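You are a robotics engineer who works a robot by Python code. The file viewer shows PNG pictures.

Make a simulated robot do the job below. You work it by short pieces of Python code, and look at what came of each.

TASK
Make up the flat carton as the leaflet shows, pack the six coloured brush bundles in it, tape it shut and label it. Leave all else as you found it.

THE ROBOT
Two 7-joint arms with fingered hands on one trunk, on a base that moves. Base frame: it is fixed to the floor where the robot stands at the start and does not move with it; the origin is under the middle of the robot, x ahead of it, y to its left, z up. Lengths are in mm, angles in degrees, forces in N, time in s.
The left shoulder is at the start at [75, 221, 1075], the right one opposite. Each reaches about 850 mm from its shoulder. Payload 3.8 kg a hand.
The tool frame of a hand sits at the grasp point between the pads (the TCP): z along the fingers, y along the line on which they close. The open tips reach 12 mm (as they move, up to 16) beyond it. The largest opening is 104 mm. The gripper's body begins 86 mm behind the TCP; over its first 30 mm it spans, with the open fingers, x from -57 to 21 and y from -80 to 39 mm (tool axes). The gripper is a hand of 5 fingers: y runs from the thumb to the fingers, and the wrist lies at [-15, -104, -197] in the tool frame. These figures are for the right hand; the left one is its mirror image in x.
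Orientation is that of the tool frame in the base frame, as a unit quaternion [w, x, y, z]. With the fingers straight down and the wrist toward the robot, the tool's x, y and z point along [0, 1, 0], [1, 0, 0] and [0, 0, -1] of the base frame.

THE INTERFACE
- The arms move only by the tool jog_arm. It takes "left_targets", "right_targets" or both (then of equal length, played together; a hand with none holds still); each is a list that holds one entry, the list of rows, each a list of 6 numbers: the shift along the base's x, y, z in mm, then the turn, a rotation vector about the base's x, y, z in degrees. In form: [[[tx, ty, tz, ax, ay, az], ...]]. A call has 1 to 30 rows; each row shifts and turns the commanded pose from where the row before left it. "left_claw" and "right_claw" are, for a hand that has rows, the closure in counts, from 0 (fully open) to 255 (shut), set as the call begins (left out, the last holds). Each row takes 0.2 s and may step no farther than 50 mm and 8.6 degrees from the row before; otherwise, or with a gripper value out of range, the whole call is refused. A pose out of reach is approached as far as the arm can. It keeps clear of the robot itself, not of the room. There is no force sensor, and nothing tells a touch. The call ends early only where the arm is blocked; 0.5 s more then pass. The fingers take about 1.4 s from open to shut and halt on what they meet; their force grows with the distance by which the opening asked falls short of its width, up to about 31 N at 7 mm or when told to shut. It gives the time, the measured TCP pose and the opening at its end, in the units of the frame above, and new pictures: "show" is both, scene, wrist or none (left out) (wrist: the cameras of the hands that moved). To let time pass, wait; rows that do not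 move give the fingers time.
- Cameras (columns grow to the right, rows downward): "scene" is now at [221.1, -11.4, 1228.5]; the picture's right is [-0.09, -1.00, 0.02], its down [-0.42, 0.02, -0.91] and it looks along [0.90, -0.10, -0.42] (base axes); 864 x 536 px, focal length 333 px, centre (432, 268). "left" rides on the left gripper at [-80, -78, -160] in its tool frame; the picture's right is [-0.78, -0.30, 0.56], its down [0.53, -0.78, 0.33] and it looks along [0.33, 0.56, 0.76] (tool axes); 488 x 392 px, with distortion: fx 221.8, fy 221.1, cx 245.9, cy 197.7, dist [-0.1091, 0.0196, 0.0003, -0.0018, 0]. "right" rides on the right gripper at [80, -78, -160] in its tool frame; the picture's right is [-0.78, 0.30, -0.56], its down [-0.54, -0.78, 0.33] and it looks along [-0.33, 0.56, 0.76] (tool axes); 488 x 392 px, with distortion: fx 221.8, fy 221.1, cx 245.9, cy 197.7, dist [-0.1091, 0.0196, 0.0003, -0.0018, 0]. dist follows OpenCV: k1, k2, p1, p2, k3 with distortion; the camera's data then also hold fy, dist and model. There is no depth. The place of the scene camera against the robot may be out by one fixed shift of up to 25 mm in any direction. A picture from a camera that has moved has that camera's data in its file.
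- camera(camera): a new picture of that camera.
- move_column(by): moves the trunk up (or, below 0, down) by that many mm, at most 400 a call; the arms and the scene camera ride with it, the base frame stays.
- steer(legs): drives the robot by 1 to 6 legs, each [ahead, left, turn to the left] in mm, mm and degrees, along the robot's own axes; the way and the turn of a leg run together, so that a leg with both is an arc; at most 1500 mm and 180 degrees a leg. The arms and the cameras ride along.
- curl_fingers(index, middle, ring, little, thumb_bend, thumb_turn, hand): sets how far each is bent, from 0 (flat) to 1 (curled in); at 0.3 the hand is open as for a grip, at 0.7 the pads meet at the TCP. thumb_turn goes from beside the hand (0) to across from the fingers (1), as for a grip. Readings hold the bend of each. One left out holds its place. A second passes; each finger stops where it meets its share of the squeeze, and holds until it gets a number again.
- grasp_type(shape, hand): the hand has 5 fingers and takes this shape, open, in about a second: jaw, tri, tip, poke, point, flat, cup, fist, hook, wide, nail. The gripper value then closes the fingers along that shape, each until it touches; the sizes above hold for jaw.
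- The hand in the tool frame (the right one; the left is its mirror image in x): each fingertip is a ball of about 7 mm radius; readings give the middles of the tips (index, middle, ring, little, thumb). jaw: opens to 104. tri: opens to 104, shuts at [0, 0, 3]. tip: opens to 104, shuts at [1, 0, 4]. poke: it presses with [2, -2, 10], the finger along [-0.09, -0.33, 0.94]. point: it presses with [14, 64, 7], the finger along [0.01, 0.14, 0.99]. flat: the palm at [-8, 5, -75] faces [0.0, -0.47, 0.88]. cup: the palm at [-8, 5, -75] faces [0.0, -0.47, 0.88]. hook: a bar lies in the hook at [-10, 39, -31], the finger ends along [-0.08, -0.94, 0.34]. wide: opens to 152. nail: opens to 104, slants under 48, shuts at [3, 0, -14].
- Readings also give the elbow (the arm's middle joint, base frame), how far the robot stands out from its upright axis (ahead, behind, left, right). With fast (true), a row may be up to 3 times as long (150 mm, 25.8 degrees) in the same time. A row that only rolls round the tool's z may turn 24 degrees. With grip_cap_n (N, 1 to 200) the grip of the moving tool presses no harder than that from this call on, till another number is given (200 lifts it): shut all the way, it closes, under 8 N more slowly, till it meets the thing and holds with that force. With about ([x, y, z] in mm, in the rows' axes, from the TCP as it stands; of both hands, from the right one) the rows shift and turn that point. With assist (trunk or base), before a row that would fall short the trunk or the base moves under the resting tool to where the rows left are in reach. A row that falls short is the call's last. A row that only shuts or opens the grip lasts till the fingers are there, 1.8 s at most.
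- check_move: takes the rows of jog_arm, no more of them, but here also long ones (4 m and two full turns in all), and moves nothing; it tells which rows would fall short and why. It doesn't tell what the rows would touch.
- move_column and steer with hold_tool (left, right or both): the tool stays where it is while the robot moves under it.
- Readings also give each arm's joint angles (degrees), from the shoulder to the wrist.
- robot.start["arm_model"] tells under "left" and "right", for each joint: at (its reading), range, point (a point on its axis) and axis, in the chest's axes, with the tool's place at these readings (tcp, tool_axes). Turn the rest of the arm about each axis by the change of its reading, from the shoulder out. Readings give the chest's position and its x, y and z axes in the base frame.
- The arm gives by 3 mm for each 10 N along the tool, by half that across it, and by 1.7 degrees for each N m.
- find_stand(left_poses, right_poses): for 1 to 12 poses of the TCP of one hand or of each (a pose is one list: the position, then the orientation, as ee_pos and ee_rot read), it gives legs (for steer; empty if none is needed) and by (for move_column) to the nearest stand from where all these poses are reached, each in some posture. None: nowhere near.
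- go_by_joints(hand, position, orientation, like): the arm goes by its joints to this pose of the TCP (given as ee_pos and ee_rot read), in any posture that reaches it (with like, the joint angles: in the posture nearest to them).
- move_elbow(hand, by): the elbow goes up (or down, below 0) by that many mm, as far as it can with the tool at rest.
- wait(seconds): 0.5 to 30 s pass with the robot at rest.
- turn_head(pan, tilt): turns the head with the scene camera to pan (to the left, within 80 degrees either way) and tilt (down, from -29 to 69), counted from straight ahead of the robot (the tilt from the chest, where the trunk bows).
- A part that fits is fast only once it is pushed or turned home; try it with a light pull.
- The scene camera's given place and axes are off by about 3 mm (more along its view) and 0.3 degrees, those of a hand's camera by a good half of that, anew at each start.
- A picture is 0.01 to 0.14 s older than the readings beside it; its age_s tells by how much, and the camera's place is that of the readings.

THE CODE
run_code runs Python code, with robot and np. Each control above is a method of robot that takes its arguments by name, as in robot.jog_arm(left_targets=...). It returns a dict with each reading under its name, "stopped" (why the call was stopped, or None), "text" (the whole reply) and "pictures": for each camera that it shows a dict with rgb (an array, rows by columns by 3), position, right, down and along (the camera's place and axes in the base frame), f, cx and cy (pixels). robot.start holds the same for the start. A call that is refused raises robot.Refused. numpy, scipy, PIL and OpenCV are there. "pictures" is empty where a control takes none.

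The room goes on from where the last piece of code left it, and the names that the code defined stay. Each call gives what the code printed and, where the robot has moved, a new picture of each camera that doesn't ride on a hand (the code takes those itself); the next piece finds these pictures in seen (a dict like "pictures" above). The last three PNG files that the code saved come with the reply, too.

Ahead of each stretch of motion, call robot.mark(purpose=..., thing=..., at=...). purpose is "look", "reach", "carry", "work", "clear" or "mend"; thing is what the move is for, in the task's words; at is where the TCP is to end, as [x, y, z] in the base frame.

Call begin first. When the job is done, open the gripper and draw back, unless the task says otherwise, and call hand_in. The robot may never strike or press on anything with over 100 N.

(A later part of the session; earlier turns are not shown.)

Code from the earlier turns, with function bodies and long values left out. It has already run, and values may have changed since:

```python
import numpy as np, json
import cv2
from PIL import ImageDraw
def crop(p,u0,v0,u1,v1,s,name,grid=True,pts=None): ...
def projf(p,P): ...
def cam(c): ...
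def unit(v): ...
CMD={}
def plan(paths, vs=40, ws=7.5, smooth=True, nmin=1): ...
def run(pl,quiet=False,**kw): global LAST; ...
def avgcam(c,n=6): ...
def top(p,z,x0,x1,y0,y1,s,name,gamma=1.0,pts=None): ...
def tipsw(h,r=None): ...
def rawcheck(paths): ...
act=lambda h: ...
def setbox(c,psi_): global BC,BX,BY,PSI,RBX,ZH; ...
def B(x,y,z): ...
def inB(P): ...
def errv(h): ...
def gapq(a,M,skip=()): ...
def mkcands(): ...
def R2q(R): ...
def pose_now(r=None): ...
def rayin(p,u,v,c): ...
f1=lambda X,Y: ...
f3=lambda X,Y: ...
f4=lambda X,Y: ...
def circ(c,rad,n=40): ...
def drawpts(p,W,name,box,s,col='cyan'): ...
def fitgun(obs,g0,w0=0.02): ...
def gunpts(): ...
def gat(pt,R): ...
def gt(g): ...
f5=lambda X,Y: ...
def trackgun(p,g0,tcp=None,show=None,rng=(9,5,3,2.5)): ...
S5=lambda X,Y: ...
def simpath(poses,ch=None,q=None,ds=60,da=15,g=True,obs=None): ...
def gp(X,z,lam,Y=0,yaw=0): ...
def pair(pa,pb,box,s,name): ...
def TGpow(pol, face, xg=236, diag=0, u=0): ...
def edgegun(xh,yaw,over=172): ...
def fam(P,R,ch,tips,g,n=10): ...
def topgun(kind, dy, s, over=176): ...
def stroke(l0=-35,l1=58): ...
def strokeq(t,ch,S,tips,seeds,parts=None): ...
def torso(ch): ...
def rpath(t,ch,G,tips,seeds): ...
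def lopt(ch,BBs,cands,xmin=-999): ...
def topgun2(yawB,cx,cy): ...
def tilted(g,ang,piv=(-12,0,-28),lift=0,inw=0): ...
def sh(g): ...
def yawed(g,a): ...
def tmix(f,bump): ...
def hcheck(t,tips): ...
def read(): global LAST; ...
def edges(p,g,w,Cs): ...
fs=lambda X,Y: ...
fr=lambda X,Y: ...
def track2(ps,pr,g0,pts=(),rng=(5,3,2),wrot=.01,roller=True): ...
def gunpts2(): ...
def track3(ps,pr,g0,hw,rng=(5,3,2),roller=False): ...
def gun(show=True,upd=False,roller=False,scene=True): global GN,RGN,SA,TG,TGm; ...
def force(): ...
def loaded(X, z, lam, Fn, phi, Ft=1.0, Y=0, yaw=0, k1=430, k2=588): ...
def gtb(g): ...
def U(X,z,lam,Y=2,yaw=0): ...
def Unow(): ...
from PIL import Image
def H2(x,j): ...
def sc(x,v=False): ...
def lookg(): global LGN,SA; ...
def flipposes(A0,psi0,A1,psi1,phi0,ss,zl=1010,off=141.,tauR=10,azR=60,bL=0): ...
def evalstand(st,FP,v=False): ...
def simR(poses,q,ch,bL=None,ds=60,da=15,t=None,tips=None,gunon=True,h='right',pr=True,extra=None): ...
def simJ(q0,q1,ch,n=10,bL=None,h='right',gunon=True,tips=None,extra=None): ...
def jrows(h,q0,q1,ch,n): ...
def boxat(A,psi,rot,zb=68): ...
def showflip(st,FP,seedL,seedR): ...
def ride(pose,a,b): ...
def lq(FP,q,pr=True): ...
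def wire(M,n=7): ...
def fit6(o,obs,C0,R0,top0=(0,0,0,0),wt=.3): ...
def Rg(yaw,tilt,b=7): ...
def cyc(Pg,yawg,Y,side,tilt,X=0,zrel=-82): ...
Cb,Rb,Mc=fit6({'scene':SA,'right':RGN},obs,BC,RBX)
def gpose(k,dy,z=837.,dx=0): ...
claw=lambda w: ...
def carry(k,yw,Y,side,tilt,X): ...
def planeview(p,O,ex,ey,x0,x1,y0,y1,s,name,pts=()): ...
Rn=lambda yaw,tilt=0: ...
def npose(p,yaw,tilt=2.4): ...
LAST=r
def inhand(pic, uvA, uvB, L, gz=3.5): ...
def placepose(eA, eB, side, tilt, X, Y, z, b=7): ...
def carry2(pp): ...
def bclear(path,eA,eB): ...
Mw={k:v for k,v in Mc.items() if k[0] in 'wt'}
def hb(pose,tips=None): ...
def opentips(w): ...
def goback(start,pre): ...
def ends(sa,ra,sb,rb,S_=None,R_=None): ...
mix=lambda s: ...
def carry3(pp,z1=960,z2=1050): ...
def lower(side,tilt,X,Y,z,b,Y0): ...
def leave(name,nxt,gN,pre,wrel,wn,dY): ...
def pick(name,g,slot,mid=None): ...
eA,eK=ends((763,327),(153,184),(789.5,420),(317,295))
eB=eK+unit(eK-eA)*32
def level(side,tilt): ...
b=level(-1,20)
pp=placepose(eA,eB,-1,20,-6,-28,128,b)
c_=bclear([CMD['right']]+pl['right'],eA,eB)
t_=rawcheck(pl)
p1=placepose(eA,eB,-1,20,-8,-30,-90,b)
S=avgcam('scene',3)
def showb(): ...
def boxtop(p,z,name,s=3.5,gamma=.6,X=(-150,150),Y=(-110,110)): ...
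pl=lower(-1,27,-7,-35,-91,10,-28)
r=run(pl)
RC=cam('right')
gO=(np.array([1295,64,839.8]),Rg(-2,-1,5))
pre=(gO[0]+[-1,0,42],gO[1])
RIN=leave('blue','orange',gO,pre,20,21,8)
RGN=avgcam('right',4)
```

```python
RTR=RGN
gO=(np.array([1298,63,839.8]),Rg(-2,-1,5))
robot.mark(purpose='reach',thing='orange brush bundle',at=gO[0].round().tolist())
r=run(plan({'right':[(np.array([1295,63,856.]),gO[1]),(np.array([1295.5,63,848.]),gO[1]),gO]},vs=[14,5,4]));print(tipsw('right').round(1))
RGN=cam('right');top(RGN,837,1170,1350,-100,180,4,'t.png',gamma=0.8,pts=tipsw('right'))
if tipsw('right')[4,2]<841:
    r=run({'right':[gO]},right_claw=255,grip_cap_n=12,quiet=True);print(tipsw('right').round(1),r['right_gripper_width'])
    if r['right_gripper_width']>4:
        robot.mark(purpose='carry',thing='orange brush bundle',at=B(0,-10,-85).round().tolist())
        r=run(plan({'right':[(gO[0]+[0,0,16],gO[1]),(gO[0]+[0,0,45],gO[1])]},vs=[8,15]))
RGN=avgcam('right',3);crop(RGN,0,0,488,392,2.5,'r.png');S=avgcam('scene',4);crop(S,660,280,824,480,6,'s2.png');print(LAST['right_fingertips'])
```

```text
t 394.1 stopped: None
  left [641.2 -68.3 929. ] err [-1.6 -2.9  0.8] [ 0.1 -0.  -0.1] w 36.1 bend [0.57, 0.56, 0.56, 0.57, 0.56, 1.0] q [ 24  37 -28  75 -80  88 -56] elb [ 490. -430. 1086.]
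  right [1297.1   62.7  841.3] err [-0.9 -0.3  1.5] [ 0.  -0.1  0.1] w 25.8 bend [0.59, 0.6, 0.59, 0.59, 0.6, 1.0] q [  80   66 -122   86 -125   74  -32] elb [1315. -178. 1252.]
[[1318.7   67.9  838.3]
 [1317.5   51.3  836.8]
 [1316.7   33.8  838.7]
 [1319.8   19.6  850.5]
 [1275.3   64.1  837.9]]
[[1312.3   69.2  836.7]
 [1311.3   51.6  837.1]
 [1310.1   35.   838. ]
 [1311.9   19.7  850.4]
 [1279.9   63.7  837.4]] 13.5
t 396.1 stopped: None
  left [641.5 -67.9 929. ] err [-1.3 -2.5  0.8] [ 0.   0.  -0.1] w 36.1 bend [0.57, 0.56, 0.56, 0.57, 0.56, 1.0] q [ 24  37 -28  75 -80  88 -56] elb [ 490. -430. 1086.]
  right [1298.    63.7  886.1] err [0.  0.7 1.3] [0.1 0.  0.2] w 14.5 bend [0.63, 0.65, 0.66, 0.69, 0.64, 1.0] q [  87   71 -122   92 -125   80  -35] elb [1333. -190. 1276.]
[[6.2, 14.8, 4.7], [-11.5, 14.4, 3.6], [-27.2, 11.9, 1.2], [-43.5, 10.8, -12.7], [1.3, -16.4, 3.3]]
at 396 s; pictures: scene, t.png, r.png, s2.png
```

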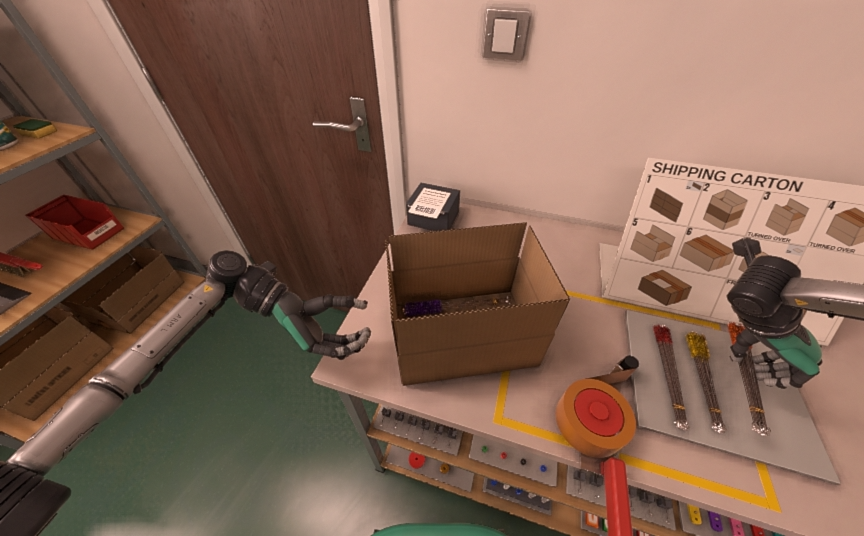

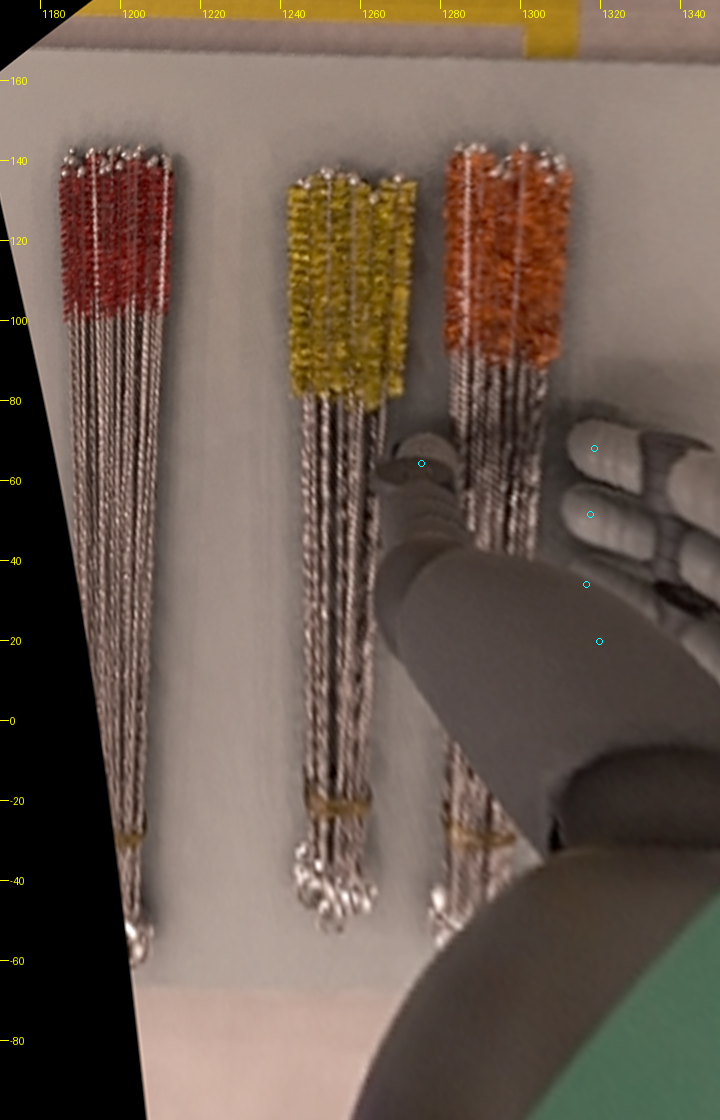

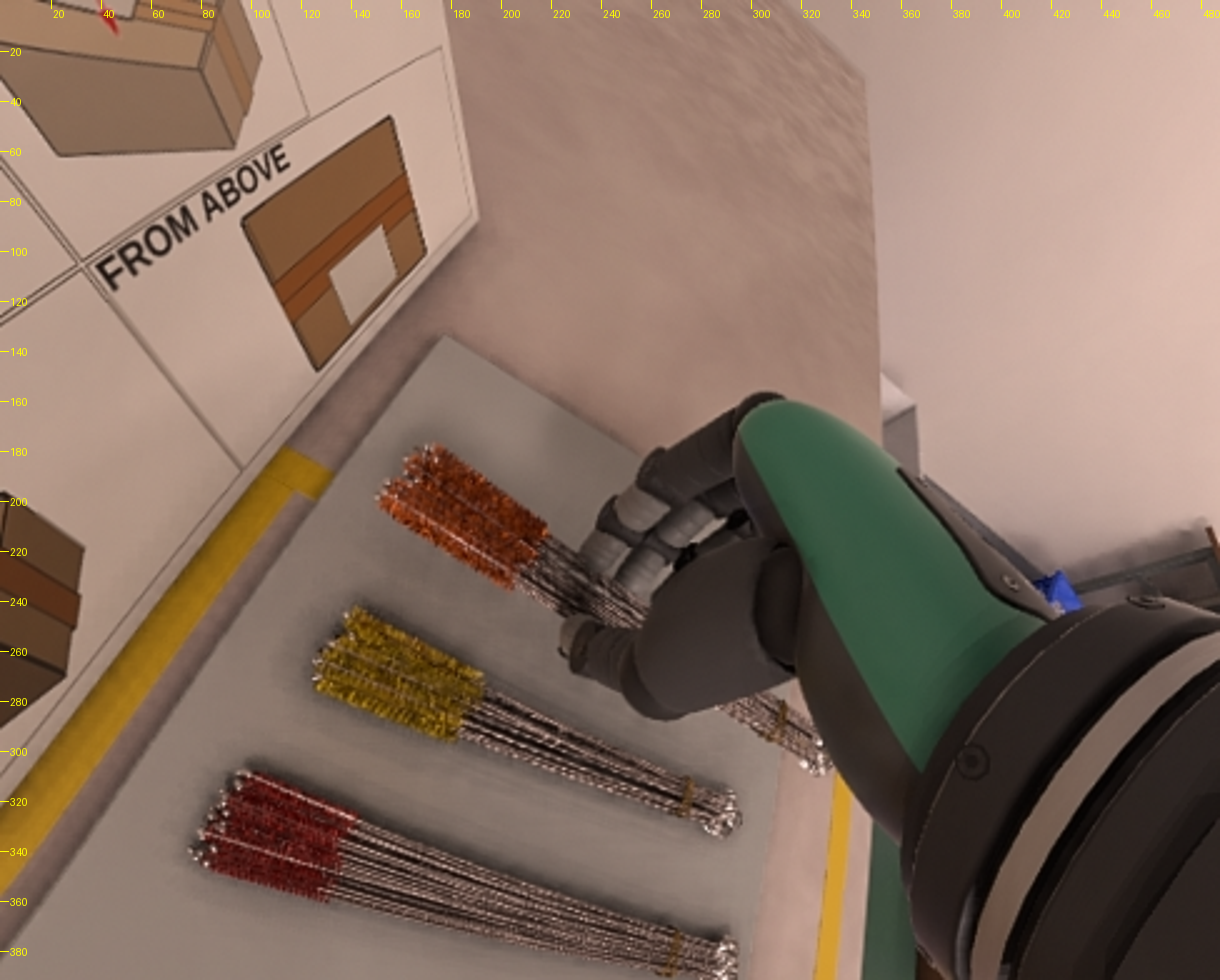

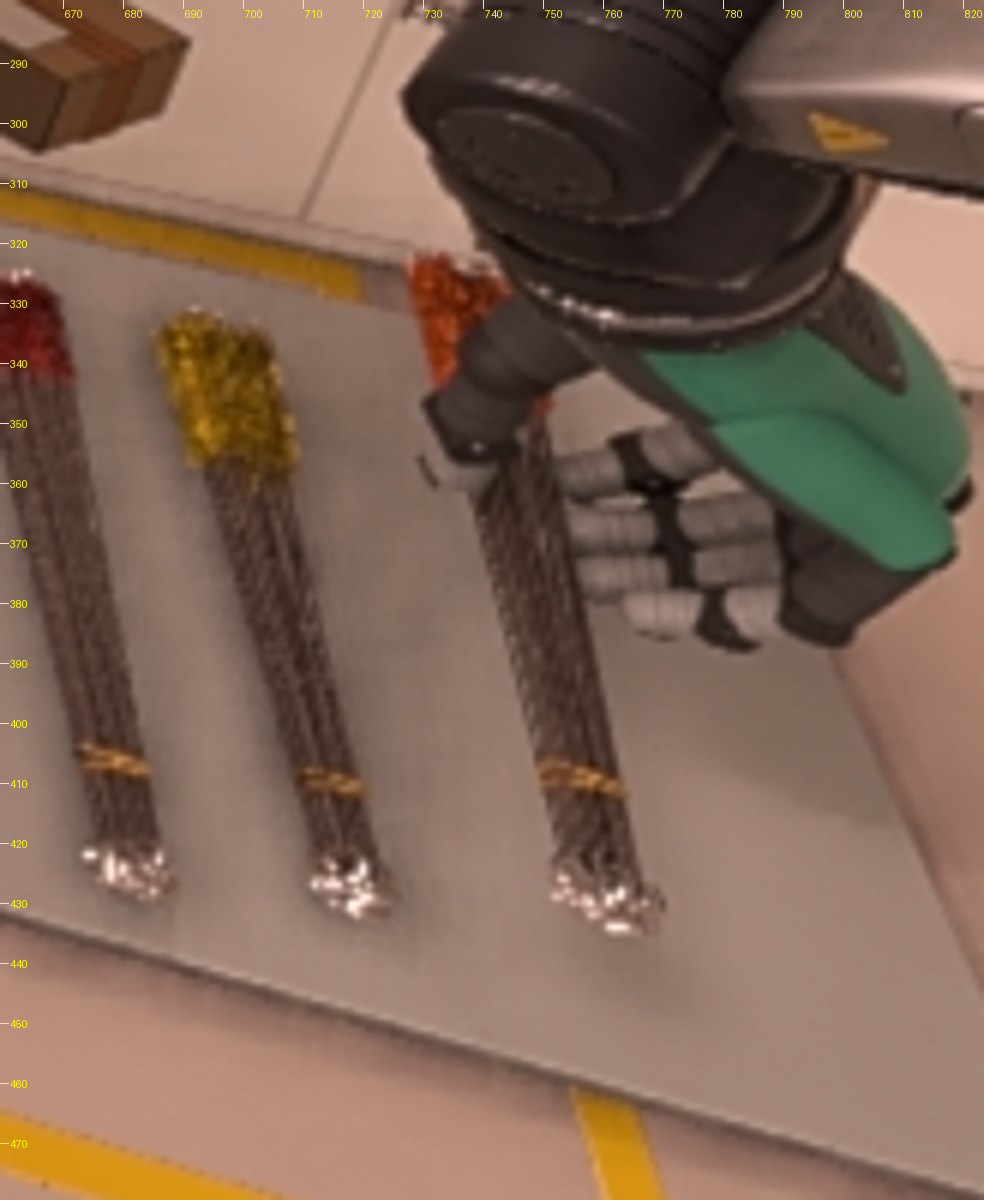

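```python
eA,eK=ends((735,322.5),(162,187),(756.5,409),(309.5,289));eB=eK+unit(eK-eA)*34;print(eA,eB, eA+(eB-eA)*eA[0]/(eA[0]-eB[0]))
b=level(1,16);print('b',b)
for X in (0,8,15):
  for tilt in (12,16,20):
    p1=placepose(eA,eB,1,tilt,X,-8,-84,b);print(X,tilt,inB(p1[1].apply([eA,eB])+p1[0]).round().tolist(),'tips',inB(p1[1].apply(np.array(LAST['right_fingertips']))+p1[0]).round().tolist(),gapq(hb(p1),Mw))
```

```text
[1304.5  140.7  886.5] [2.1, 2.1] [1285.9  -27.3  879.7] [0.7, 0.7] 169.0
[76.9  4.   6.6] [-125.3  -12.    -3.6] [ 0.  -2.1  2.7]
b 4.0
0 12 [[102.0, -8.0, -84.0], [-102.0, -8.0, -84.0]] tips [[32.0, -24.0, -89.0], [14.0, -25.0, -89.0], [-2.0, -24.0, -87.0], [-19.0, -27.0, -75.0], [25.0, 6.0, -81.0]] (9, 'wrist', 't2')
0 16 [[102.0, -8.0, -84.0], [-102.0, -8.0, -84.0]] tips [[32.0, -23.0, -90.0], [14.0, -24.0, -90.0], [-2.0, -24.0, -88.0], [-19.0, -27.0, -76.0], [25.0, 6.0, -81.0]] (16, 'cam', 't1')
0 20 [[102.0, -8.0, -85.0], [-102.0, -8.0, -83.0]] tips [[32.0, -23.0, -91.0], [14.0, -24.0, -91.0], [-2.0, -23.0, -89.0], [-19.0, -28.0, -77.0], [25.0, 6.0, -80.0]] (14, 'f1', 'w0')
8 12 [[110.0, -8.0, -84.0], [-94.0, -8.0, -84.0]] tips [[40.0, -24.0, -89.0], [22.0, -25.0, -89.0], [6.0, -24.0, -87.0], [-11.0, -27.0, -75.0], [33.0, 6.0, -81.0]] (9, 'cam', 't1')
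8 16 [[110.0, -8.0, -84.0], [-94.0, -8.0, -84.0]] tips [[40.0, -23.0, -90.0], [22.0, -24.0, -90.0], [6.0, -24.0, -88.0], [-11.0, -27.0, -76.0], [33.0, 6.0, -81.0]] (8, 'cam', 't1')
8 20 [[110.0, -8.0, -85.0], [-94.0, -8.0, -83.0]] tips [[40.0, -23.0, -91.0], [22.0, -24.0, -91.0], [6.0, -23.0, -89.0], [-11.0, -28.0, -77.0], [33.0, 6.0, -80.0]] (7, 'cam', 't1')
15 12 [[117.0, -8.0, -84.0], [-87.0, -8.0, -84.0]] tips [[47.0, -24.0, -89.0], [29.0, -25.0, -89.0], [13.0, -24.0, -87.0], [-4.0, -27.0, -75.0], [40.0, 6.0, -81.0]] (2, 'cam', 't1')
15 16 [[117.0, -8.0, -84.0], [-87.0, -8.0, -84.0]] tips [[47.0, -23.0, -90.0], [29.0, -24.0, -90.0], [13.0, -24.0, -88.0], [-4.0, -27.0, -76.0], [40.0, 6.0, -81.0]] (1, 'cam', 't1')
15 20 [[117.0, -8.0, -85.0], [-87.0, -8.0, -83.0]] tips [[47.0, -23.0, -91.0], [29.0, -24.0, -91.0], [13.0, -23.0, -89.0], [-4.0, -28.0, -77.0], [40.0, 6.0, -80.0]] (1, 'cam', 't1')
at 396 s; pictures: none, as the robot has not moved
```

```python
b=6;pp=placepose(eA,eB,1,16,2,-5,128,b);pl=plan({'right':carry3(pp)},vs=[28,40,40,30])
c_=bclear([CMD['right']]+pl['right'],eA,eB);print(c_,min(gapq(hb(p_),Mw) for p_ in pl['right']),len(pl['right']))
t_=rawcheck(pl);print(t_)
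assert c_[0]>8 and 'every row' in t_
r=run(pl);RC=avgcam('right',3);S=avgcam('scene',3);showb()
```

```text
(24, 'b', 't0') (42, 'f2', 't1') 16
every row is in reach

t 399.9 stopped: None
  left [641.5 -67.8 928.9] err [-1.3 -2.4  0.7] [-0.   0.  -0.3] w 36.1 bend [0.57, 0.56, 0.56, 0.57, 0.56, 1.0] q [ 24  37 -28  75 -80  88 -56] elb [ 490. -430. 1086.]
  right [ 834.7   25.3 1061.5] err [-1.   0.6 -0.5] [ 0.3 -0.5 -0.1] w 13.8 bend [0.64, 0.65, 0.66, 0.69, 0.64, 1.0] q [  99   15 -106   72  -68   99   44] elb [1076.  -88. 1330.]
at 400 s; pictures: scene, r.png, s2.png
```

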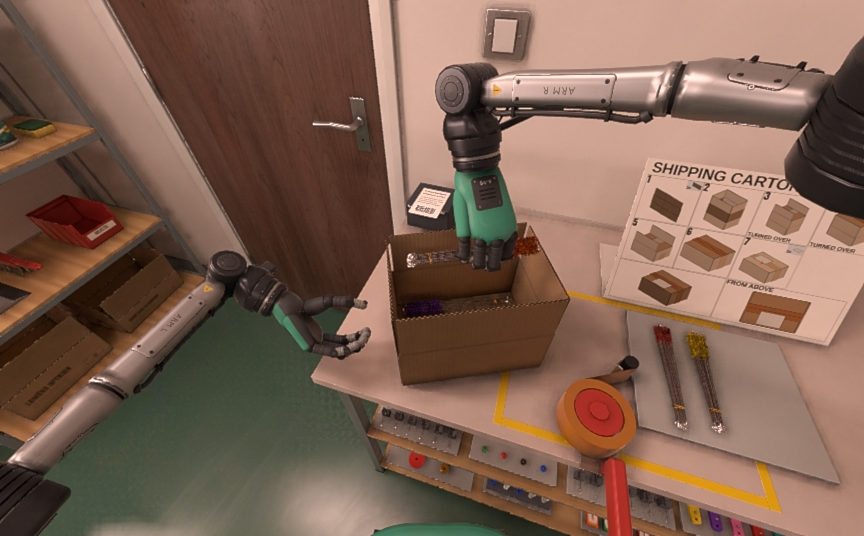

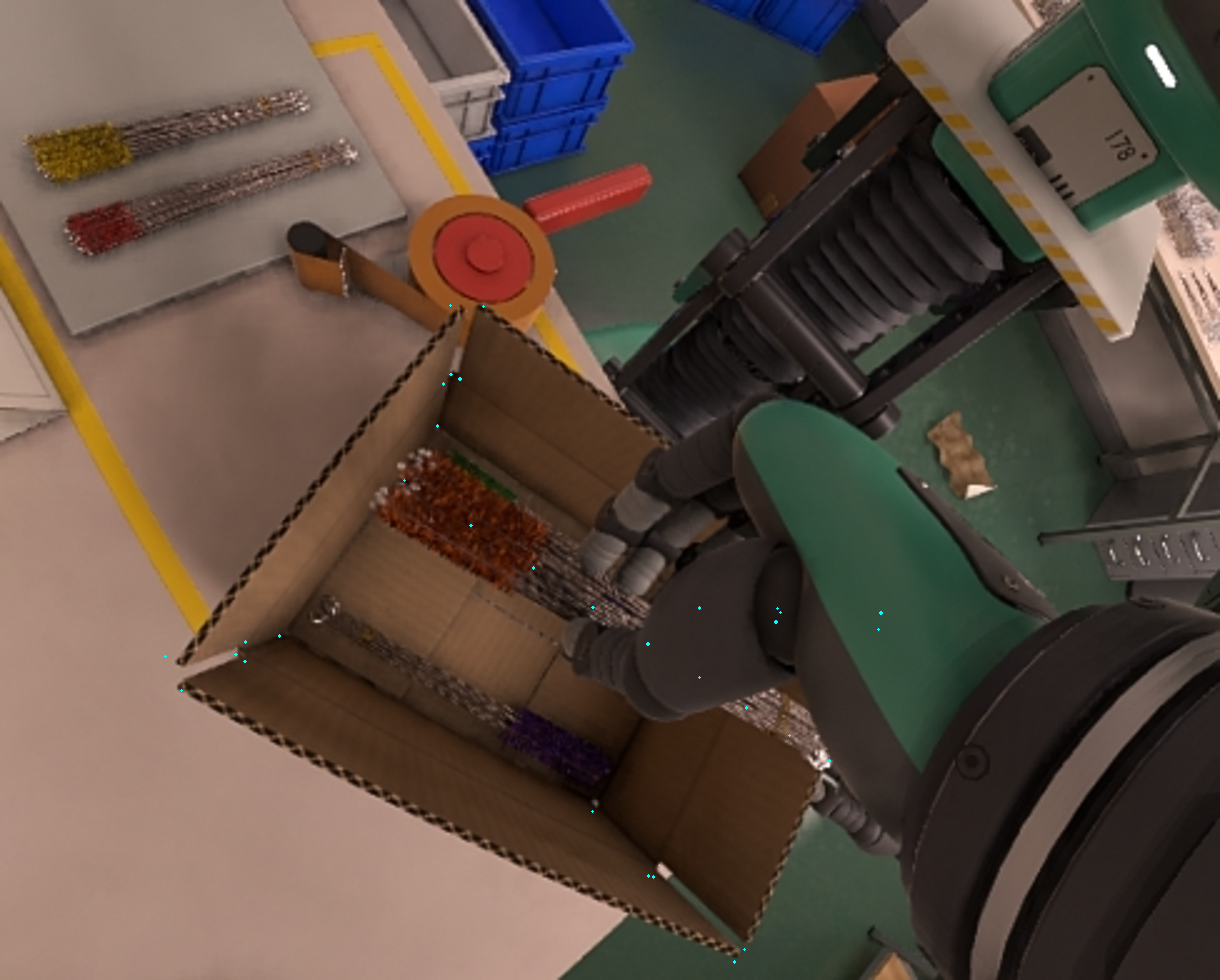

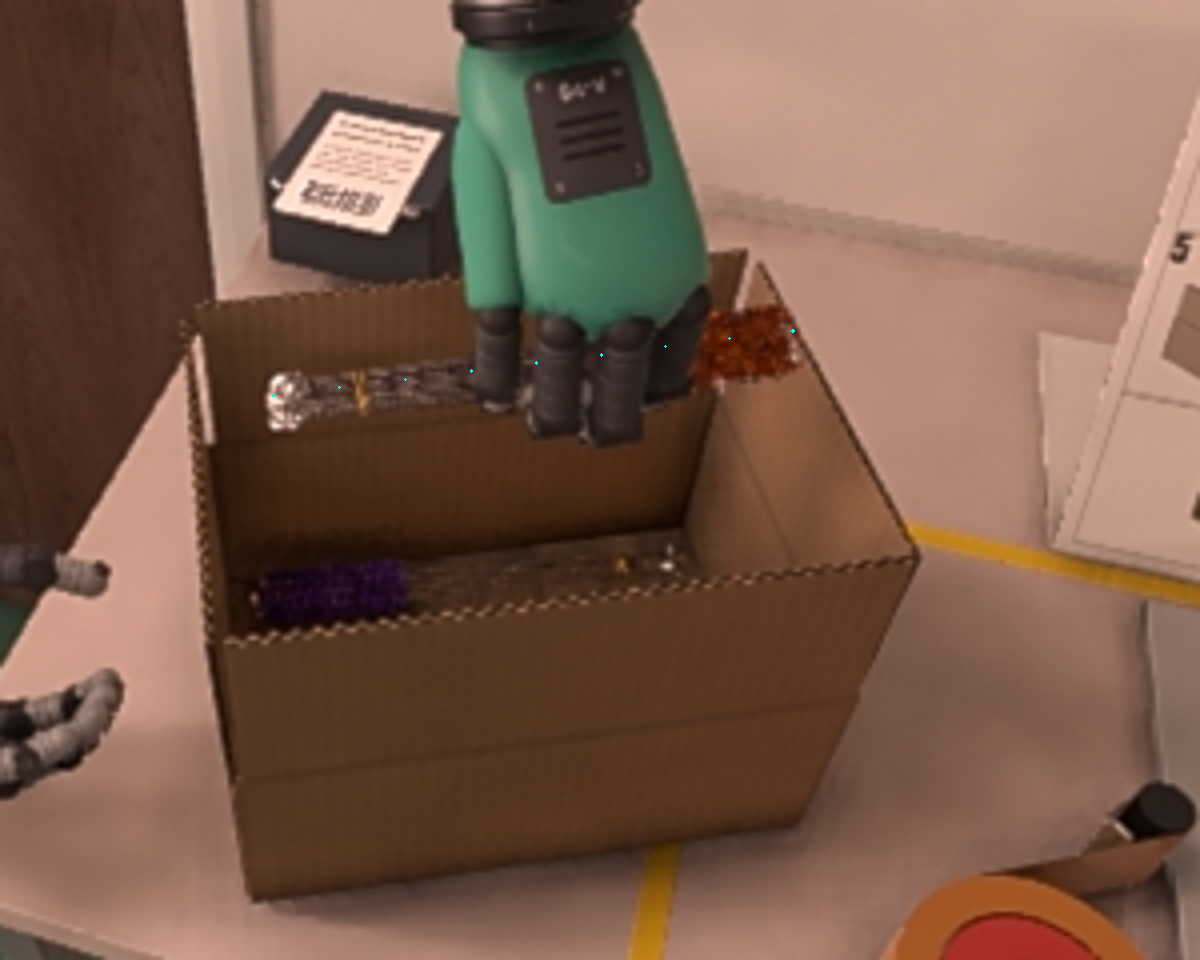

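```python
pl=lower(1,16,1,-7,-84,6,-5)
robot.mark(purpose='carry',thing='orange brush bundle',at=pl['right'][-1][0].round().tolist())
r=run(pl);print(tipsw('right')[:,2]);RC=cam('right');boxtop(RC,838,'b1.png')
assert not r['stopped'] and np.abs(errv('right')).max()<5
gY=(np.array([1256.5,58,840.]),Rg(-1.5,-1,5));pre=(gY[0]+[0,0,42],gY[1])
RIN=leave('orange','yellow',gY,pre,21,23,0);boxtop(RIN,834,'in.png')
RGN=avgcam('right',4);top(RGN,837,1150,1330,-100,180,4,'t.png',gamma=0.8,pts=tipsw('right'));print(tipsw('right').round(1))
```

```text
walls (17, 'f1', 't0')
t 402.0 stopped: None
  left [641.5 -68.1 929. ] err [-1.3 -2.7  0.8] [ 0.   0.  -0.1] w 36.1 bend [0.57, 0.56, 0.56, 0.57, 0.56, 1.0] q [ 24  37 -28  76 -79  88 -56] elb [ 492. -433. 1084.]
  right [834.9  23.9 851.4] err [-0.7  1.4  1.4] [ 0.2 -0.4 -0.1] w 14.0 bend [0.64, 0.66, 0.67, 0.69, 0.64, 1.0] q [  79    5 -115   52  -76   82   36] elb [1031. -106. 1219.]
[843.5 843.7 845.9 855.9 853.7]
leave (13, 'f1', 't0') every row is in reach

t 408.7 stopped: None
  left [641.6 -67.7 928.9] err [-1.2 -2.3  0.7] [-0.   0.1  0. ] w 36.1 bend [0.57, 0.56, 0.56, 0.57, 0.56, 1.0] q [ 24  37 -28  75 -80  88 -56] elb [ 491. -432. 1087.]
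  right [1255.2   58.4  881.9] err [-1.3  0.4 -0.1] [ 0.3 -0.1 -0.2] w 33.5 bend [0.58, 0.58, 0.58, 0.58, 0.57, 1.0] q [  88   66 -124   94 -123   82  -29] elb [1314. -172. 1273.]
[[1278.2   64.3  878.8]
 [1277.5   46.3  878.5]
 [1278.    30.   880.1]
 [1278.6   15.9  890.8]
 [1231.    58.5  877.8]]
at 409 s; pictures: scene, b1.png, in.png, t.png
```

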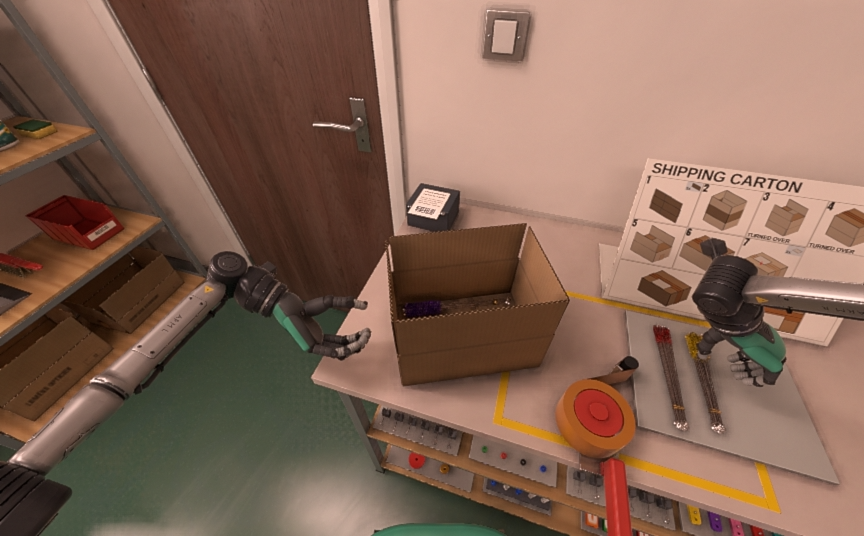

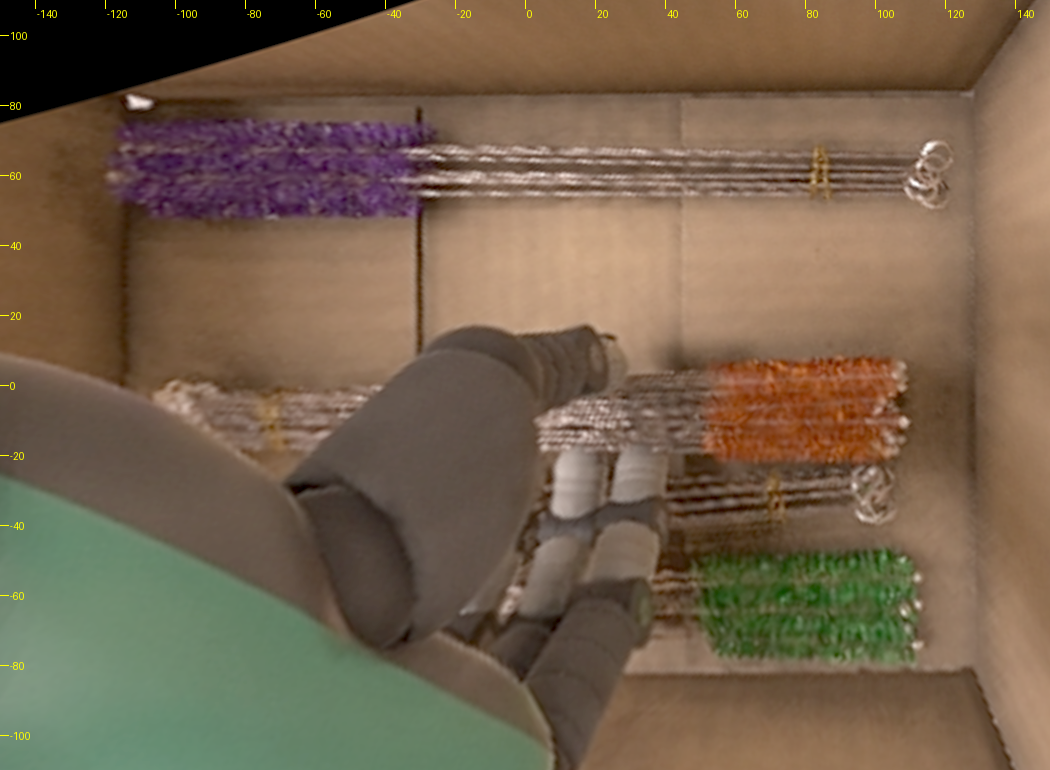

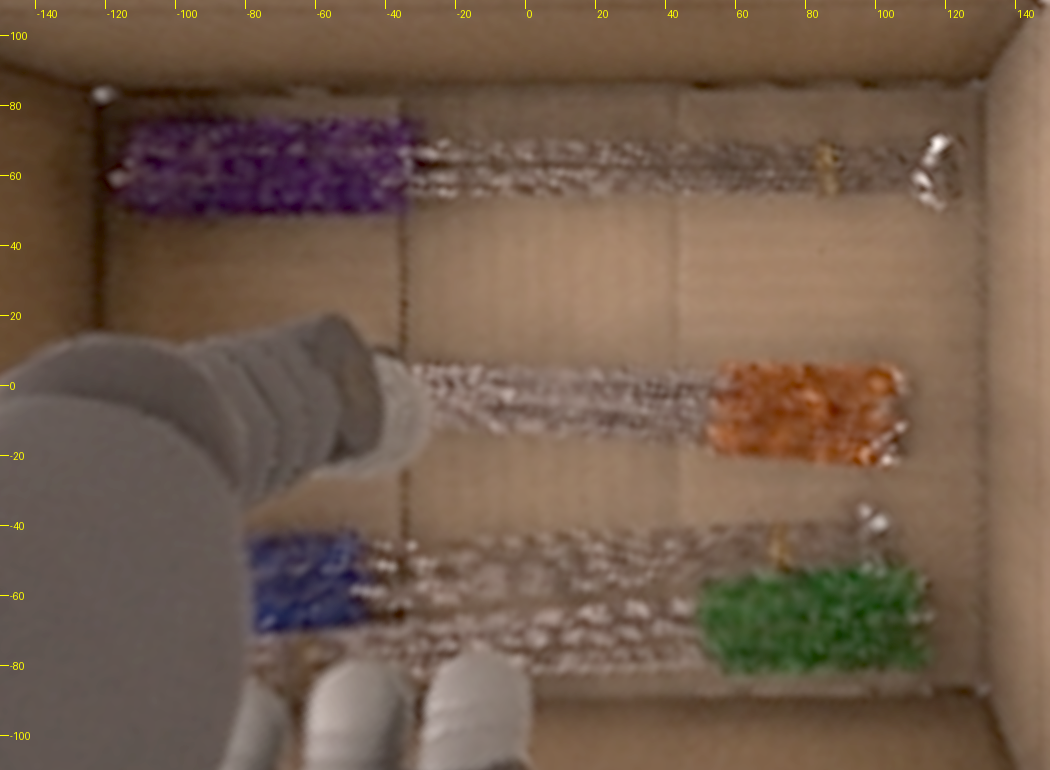

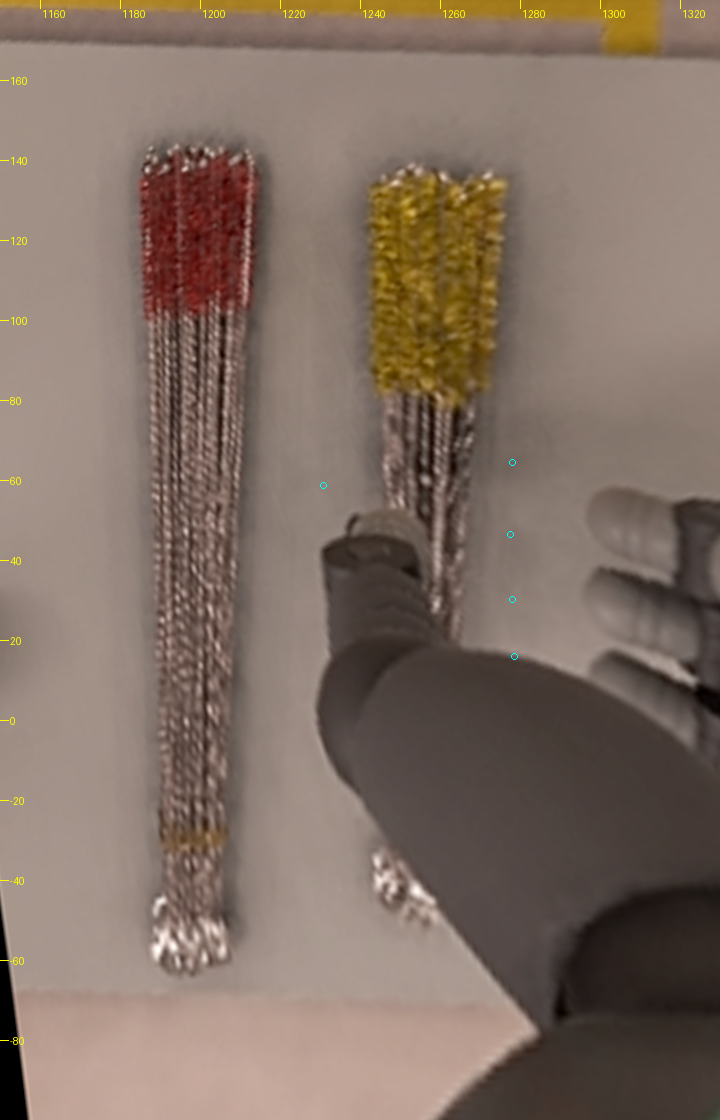

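```python
RTR=RGN
gY=(np.array([1257.5,58,840.]),Rg(-1.5,-1,5))
r=pick('yellow',gY,B(0,20,-86))
RGN=avgcam('right',3);crop(RGN,0,0,488,392,2.5,'r.png');S=avgcam('scene',4);crop(S,630,280,794,480,6,'s2.png');print(LAST['right_fingertips'])
```

```text
[[1278.5   64.1  837.9]
 [1277.7   46.   837.5]
 [1278.2   29.8  839.1]
 [1278.8   15.7  849.8]
 [1231.2   58.4  837. ]] [-2.1  0.2  1. ]
[[1269.3   65.4  837.4]
 [1269.8   49.5  835.8]
 [1269.4   32.7  839.1]
 [1270.7   15.8  850.8]
 [1235.8   60.9  838. ]] 17.9
t 411.9 stopped: None
  left [641.5 -68.  929. ] err [-1.3 -2.6  0.8] [-0.   0.1  0. ] w 36.1 bend [0.57, 0.56, 0.56, 0.57, 0.56, 1.0] q [ 24  37 -28  75 -80  88 -56] elb [ 491. -432. 1087.]
  right [1256.8   58.6  886.5] err [-0.7  0.6  1.5] [ 0.4 -0.1 -0.2] w 13.7 bend [0.64, 0.65, 0.66, 0.7, 0.64, 1.0] q [  87   67 -122   95 -124   82  -30] elb [1317. -178. 1275.]
[[5.9, 14.2, 3.2], [-10.1, 13.5, 3.6], [-27.1, 11.9, -0.6], [-43.0, 10.2, -12.8], [1.5, -16.2, 2.6]]
at 412 s; pictures: scene, r.png, s2.png
```

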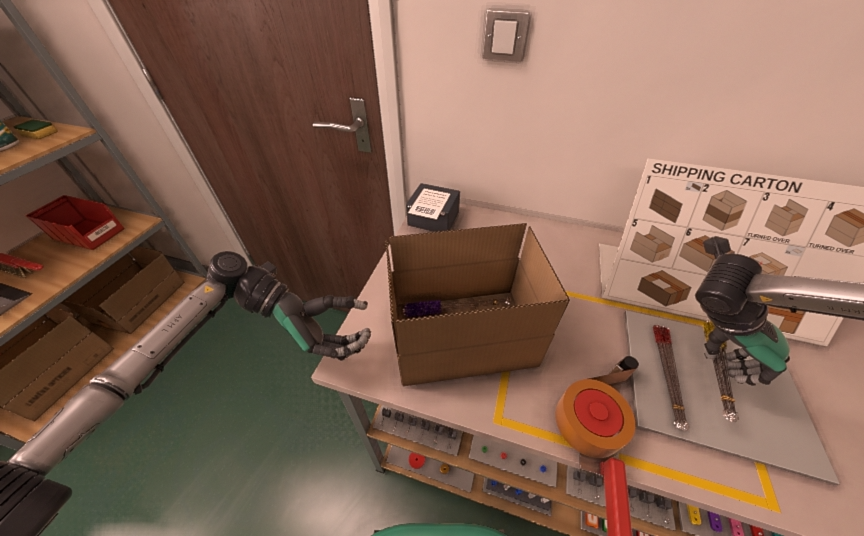

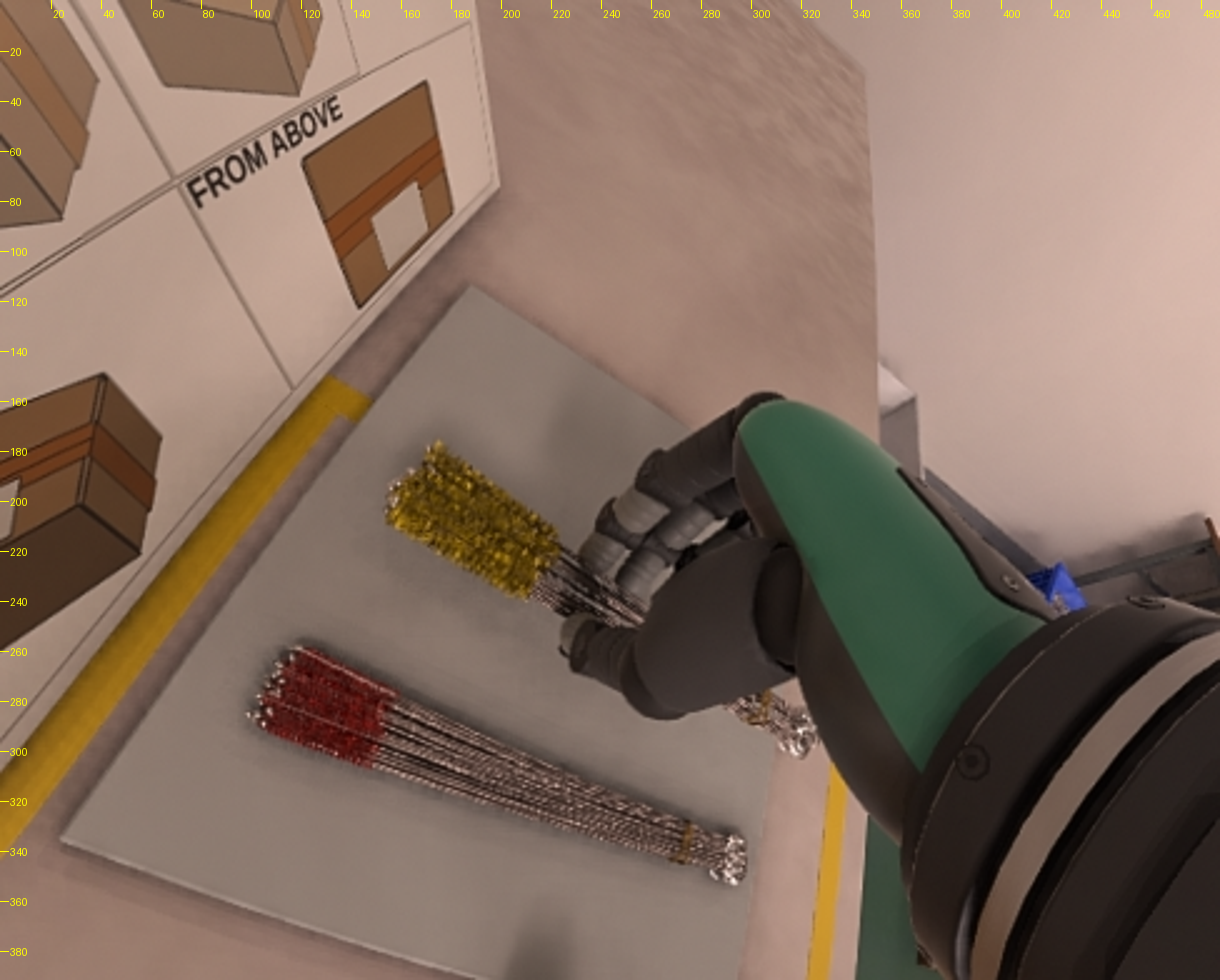

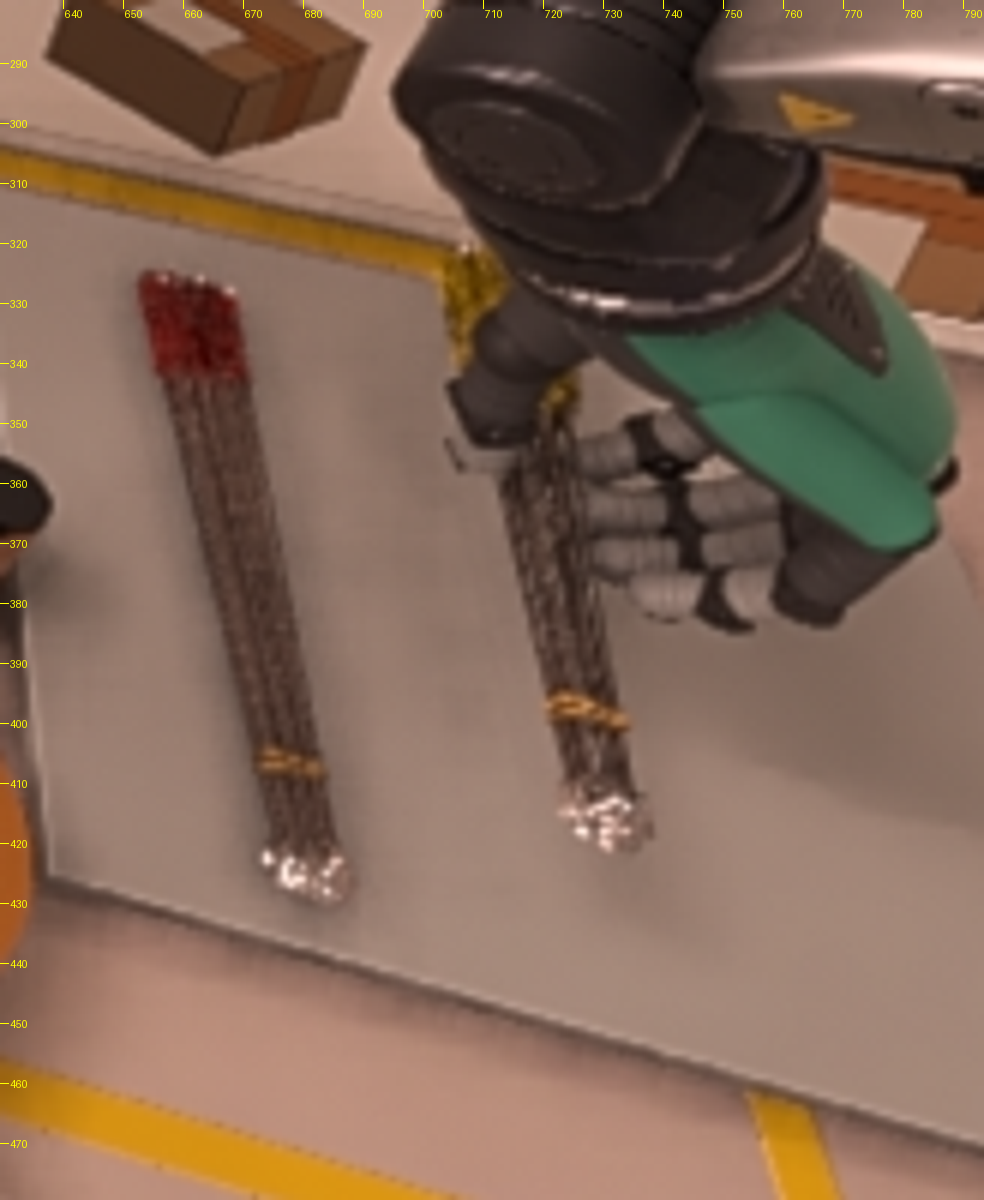

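```python
eA,eB=ends((711,321),(163,190),(731,421),(323,298));print(eA,eB, eA+(eB-eA)*eA[0]/(eA[0]-eB[0]))
b=level(-1,10);print('b',b)
for tilt in (5,10,15):
    p1=placepose(eA,eB,-1,tilt,-8,26,-87,b);print(tilt,inB(p1[1].apply([eA,eB])+p1[0]).round().tolist(),'tips',inB(p1[1].apply(np.array(LAST['right_fingertips']))+p1[0]).round().tolist(),gapq(hb(p1),Mw),gapq(hb(p1,opentips(21)),Mw))
pp=placepose(eA,eB,-1,8,-8,20,128,b);pl=plan({'right':carry3(pp)},vs=[28,40,40,30])
c_=bclear([CMD['right']]+pl['right'],eA,eB);print(c_,min(gapq(hb(p_),Mw) for p_ in pl['right']),len(pl['right']))
t_=rawcheck(pl);print(t_)
```

```text
[1263.6  135.4  884.8] [1.3, 1.3] [1245.   -55.1  875. ] [1.7, 1.7] 192.0
[76.5  4.6  9. ] [-114.5   -8.7    0.6] [ 0.  -0.7  5.6]
b 3.0
5 [[-104.0, 26.0, -87.0], [88.0, 26.0, -87.0]] tips [[-34.0, 41.0, -86.0], [-18.0, 41.0, -87.0], [-1.0, 41.0, -83.0], [16.0, 41.0, -72.0], [-27.0, 11.0, -83.0]] (-5, 'wrist', 't0') (-5, 'wrist', 't0')
10 [[-104.0, 26.0, -87.0], [88.0, 26.0, -87.0]] tips [[-34.0, 41.0, -87.0], [-18.0, 41.0, -88.0], [-1.0, 41.0, -85.0], [16.0, 43.0, -73.0], [-27.0, 11.0, -81.0]] (3, 'f1', 'w2') (-2, 'f1', 'w2')
15 [[-104.0, 26.0, -88.0], [88.0, 26.0, -86.0]] tips [[-34.0, 41.0, -88.0], [-18.0, 41.0, -89.0], [-1.0, 41.0, -86.0], [16.0, 44.0, -74.0], [-27.0, 12.0, -80.0]] (0, 'f1', 'w2') (-4, 'f1', 'w2')
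(24, 'b', 't1') (43, 'f0', 't1') 20
every row is in reach
at 412 s; pictures: scene
```

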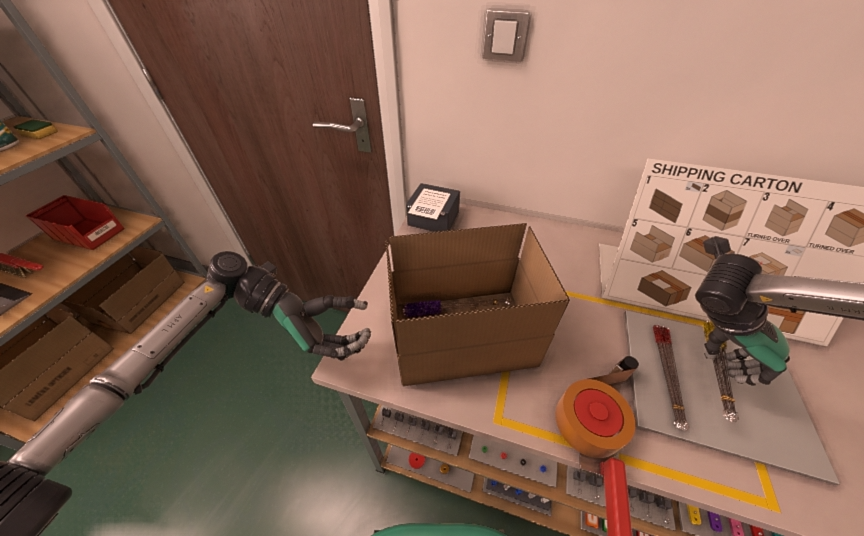

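```python
b=5
for tilt in (20,24,28):
    p1=placepose(eA,eB,1,tilt,3,31,-86,b);print(tilt,inB(p1[1].apply([eA,eB])+p1[0]).round().tolist(),'tips',inB(p1[1].apply(np.array(LAST['right_fingertips']))+p1[0]).round().tolist(),gapq(hb(p1),Mw),gapq(hb(p1,opentips(21)),Mw))
pp=placepose(eA,eB,1,26,3,28,128,b);pl=plan({'right':carry3(pp)},vs=[28,40,40,30])
c_=bclear([CMD['right']]+pl['right'],eA,eB);print(c_,min(gapq(hb(p_),Mw) for p_ in pl['right']),len(pl['right']))
t_=rawcheck(pl);print(t_)
assert c_[0]>8 and 'every row' in t_
r=run(pl);RC=avgcam('right',3);S=avgcam('scene',3);showb()
```

```text
20 [[99.0, 31.0, -84.0], [-93.0, 31.0, -88.0]] tips [[29.0, 16.0, -88.0], [13.0, 16.0, -89.0], [-4.0, 16.0, -86.0], [-21.0, 12.0, -76.0], [22.0, 45.0, -77.0]] (9, 'wrist', 't2') (9, 'wrist', 't2')
24 [[99.0, 31.0, -85.0], [-93.0, 31.0, -87.0]] tips [[29.0, 17.0, -89.0], [13.0, 17.0, -91.0], [-4.0, 16.0, -87.0], [-21.0, 12.0, -77.0], [22.0, 44.0, -77.0]] (20, 'cam', 't1') (20, 'cam', 't1')
28 [[99.0, 31.0, -85.0], [-93.0, 31.0, -87.0]] tips [[29.0, 17.0, -90.0], [13.0, 17.0, -92.0], [-4.0, 16.0, -88.0], [-21.0, 11.0, -78.0], [22.0, 43.0, -76.0]] (19, 'cam', 't1') (19, 'cam', 't1')
(13, 'b', 't0') (41, 'f2', 't1') 15
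every row is in reach

t 415.4 stopped: None
  left [641.5 -67.8 928.9] err [-1.3 -2.4  0.7] [ 0.   0.  -0.1] w 36.1 bend [0.57, 0.56, 0.56, 0.57, 0.56, 1.0] q [ 24  37 -27  76 -79  88 -55] elb [ 489. -433. 1083.]
  right [ 817.9   53.7 1065.7] err [-0.6  0.9  1.6] [-0.  -0.5 -0.1] w 13.3 bend [0.65, 0.66, 0.67, 0.7, 0.64, 1.0] q [ 94  18 -96  74 -81  98  46] elb [1084.  -86. 1310.]
at 415 s; pictures: scene, r.png, s2.png
```

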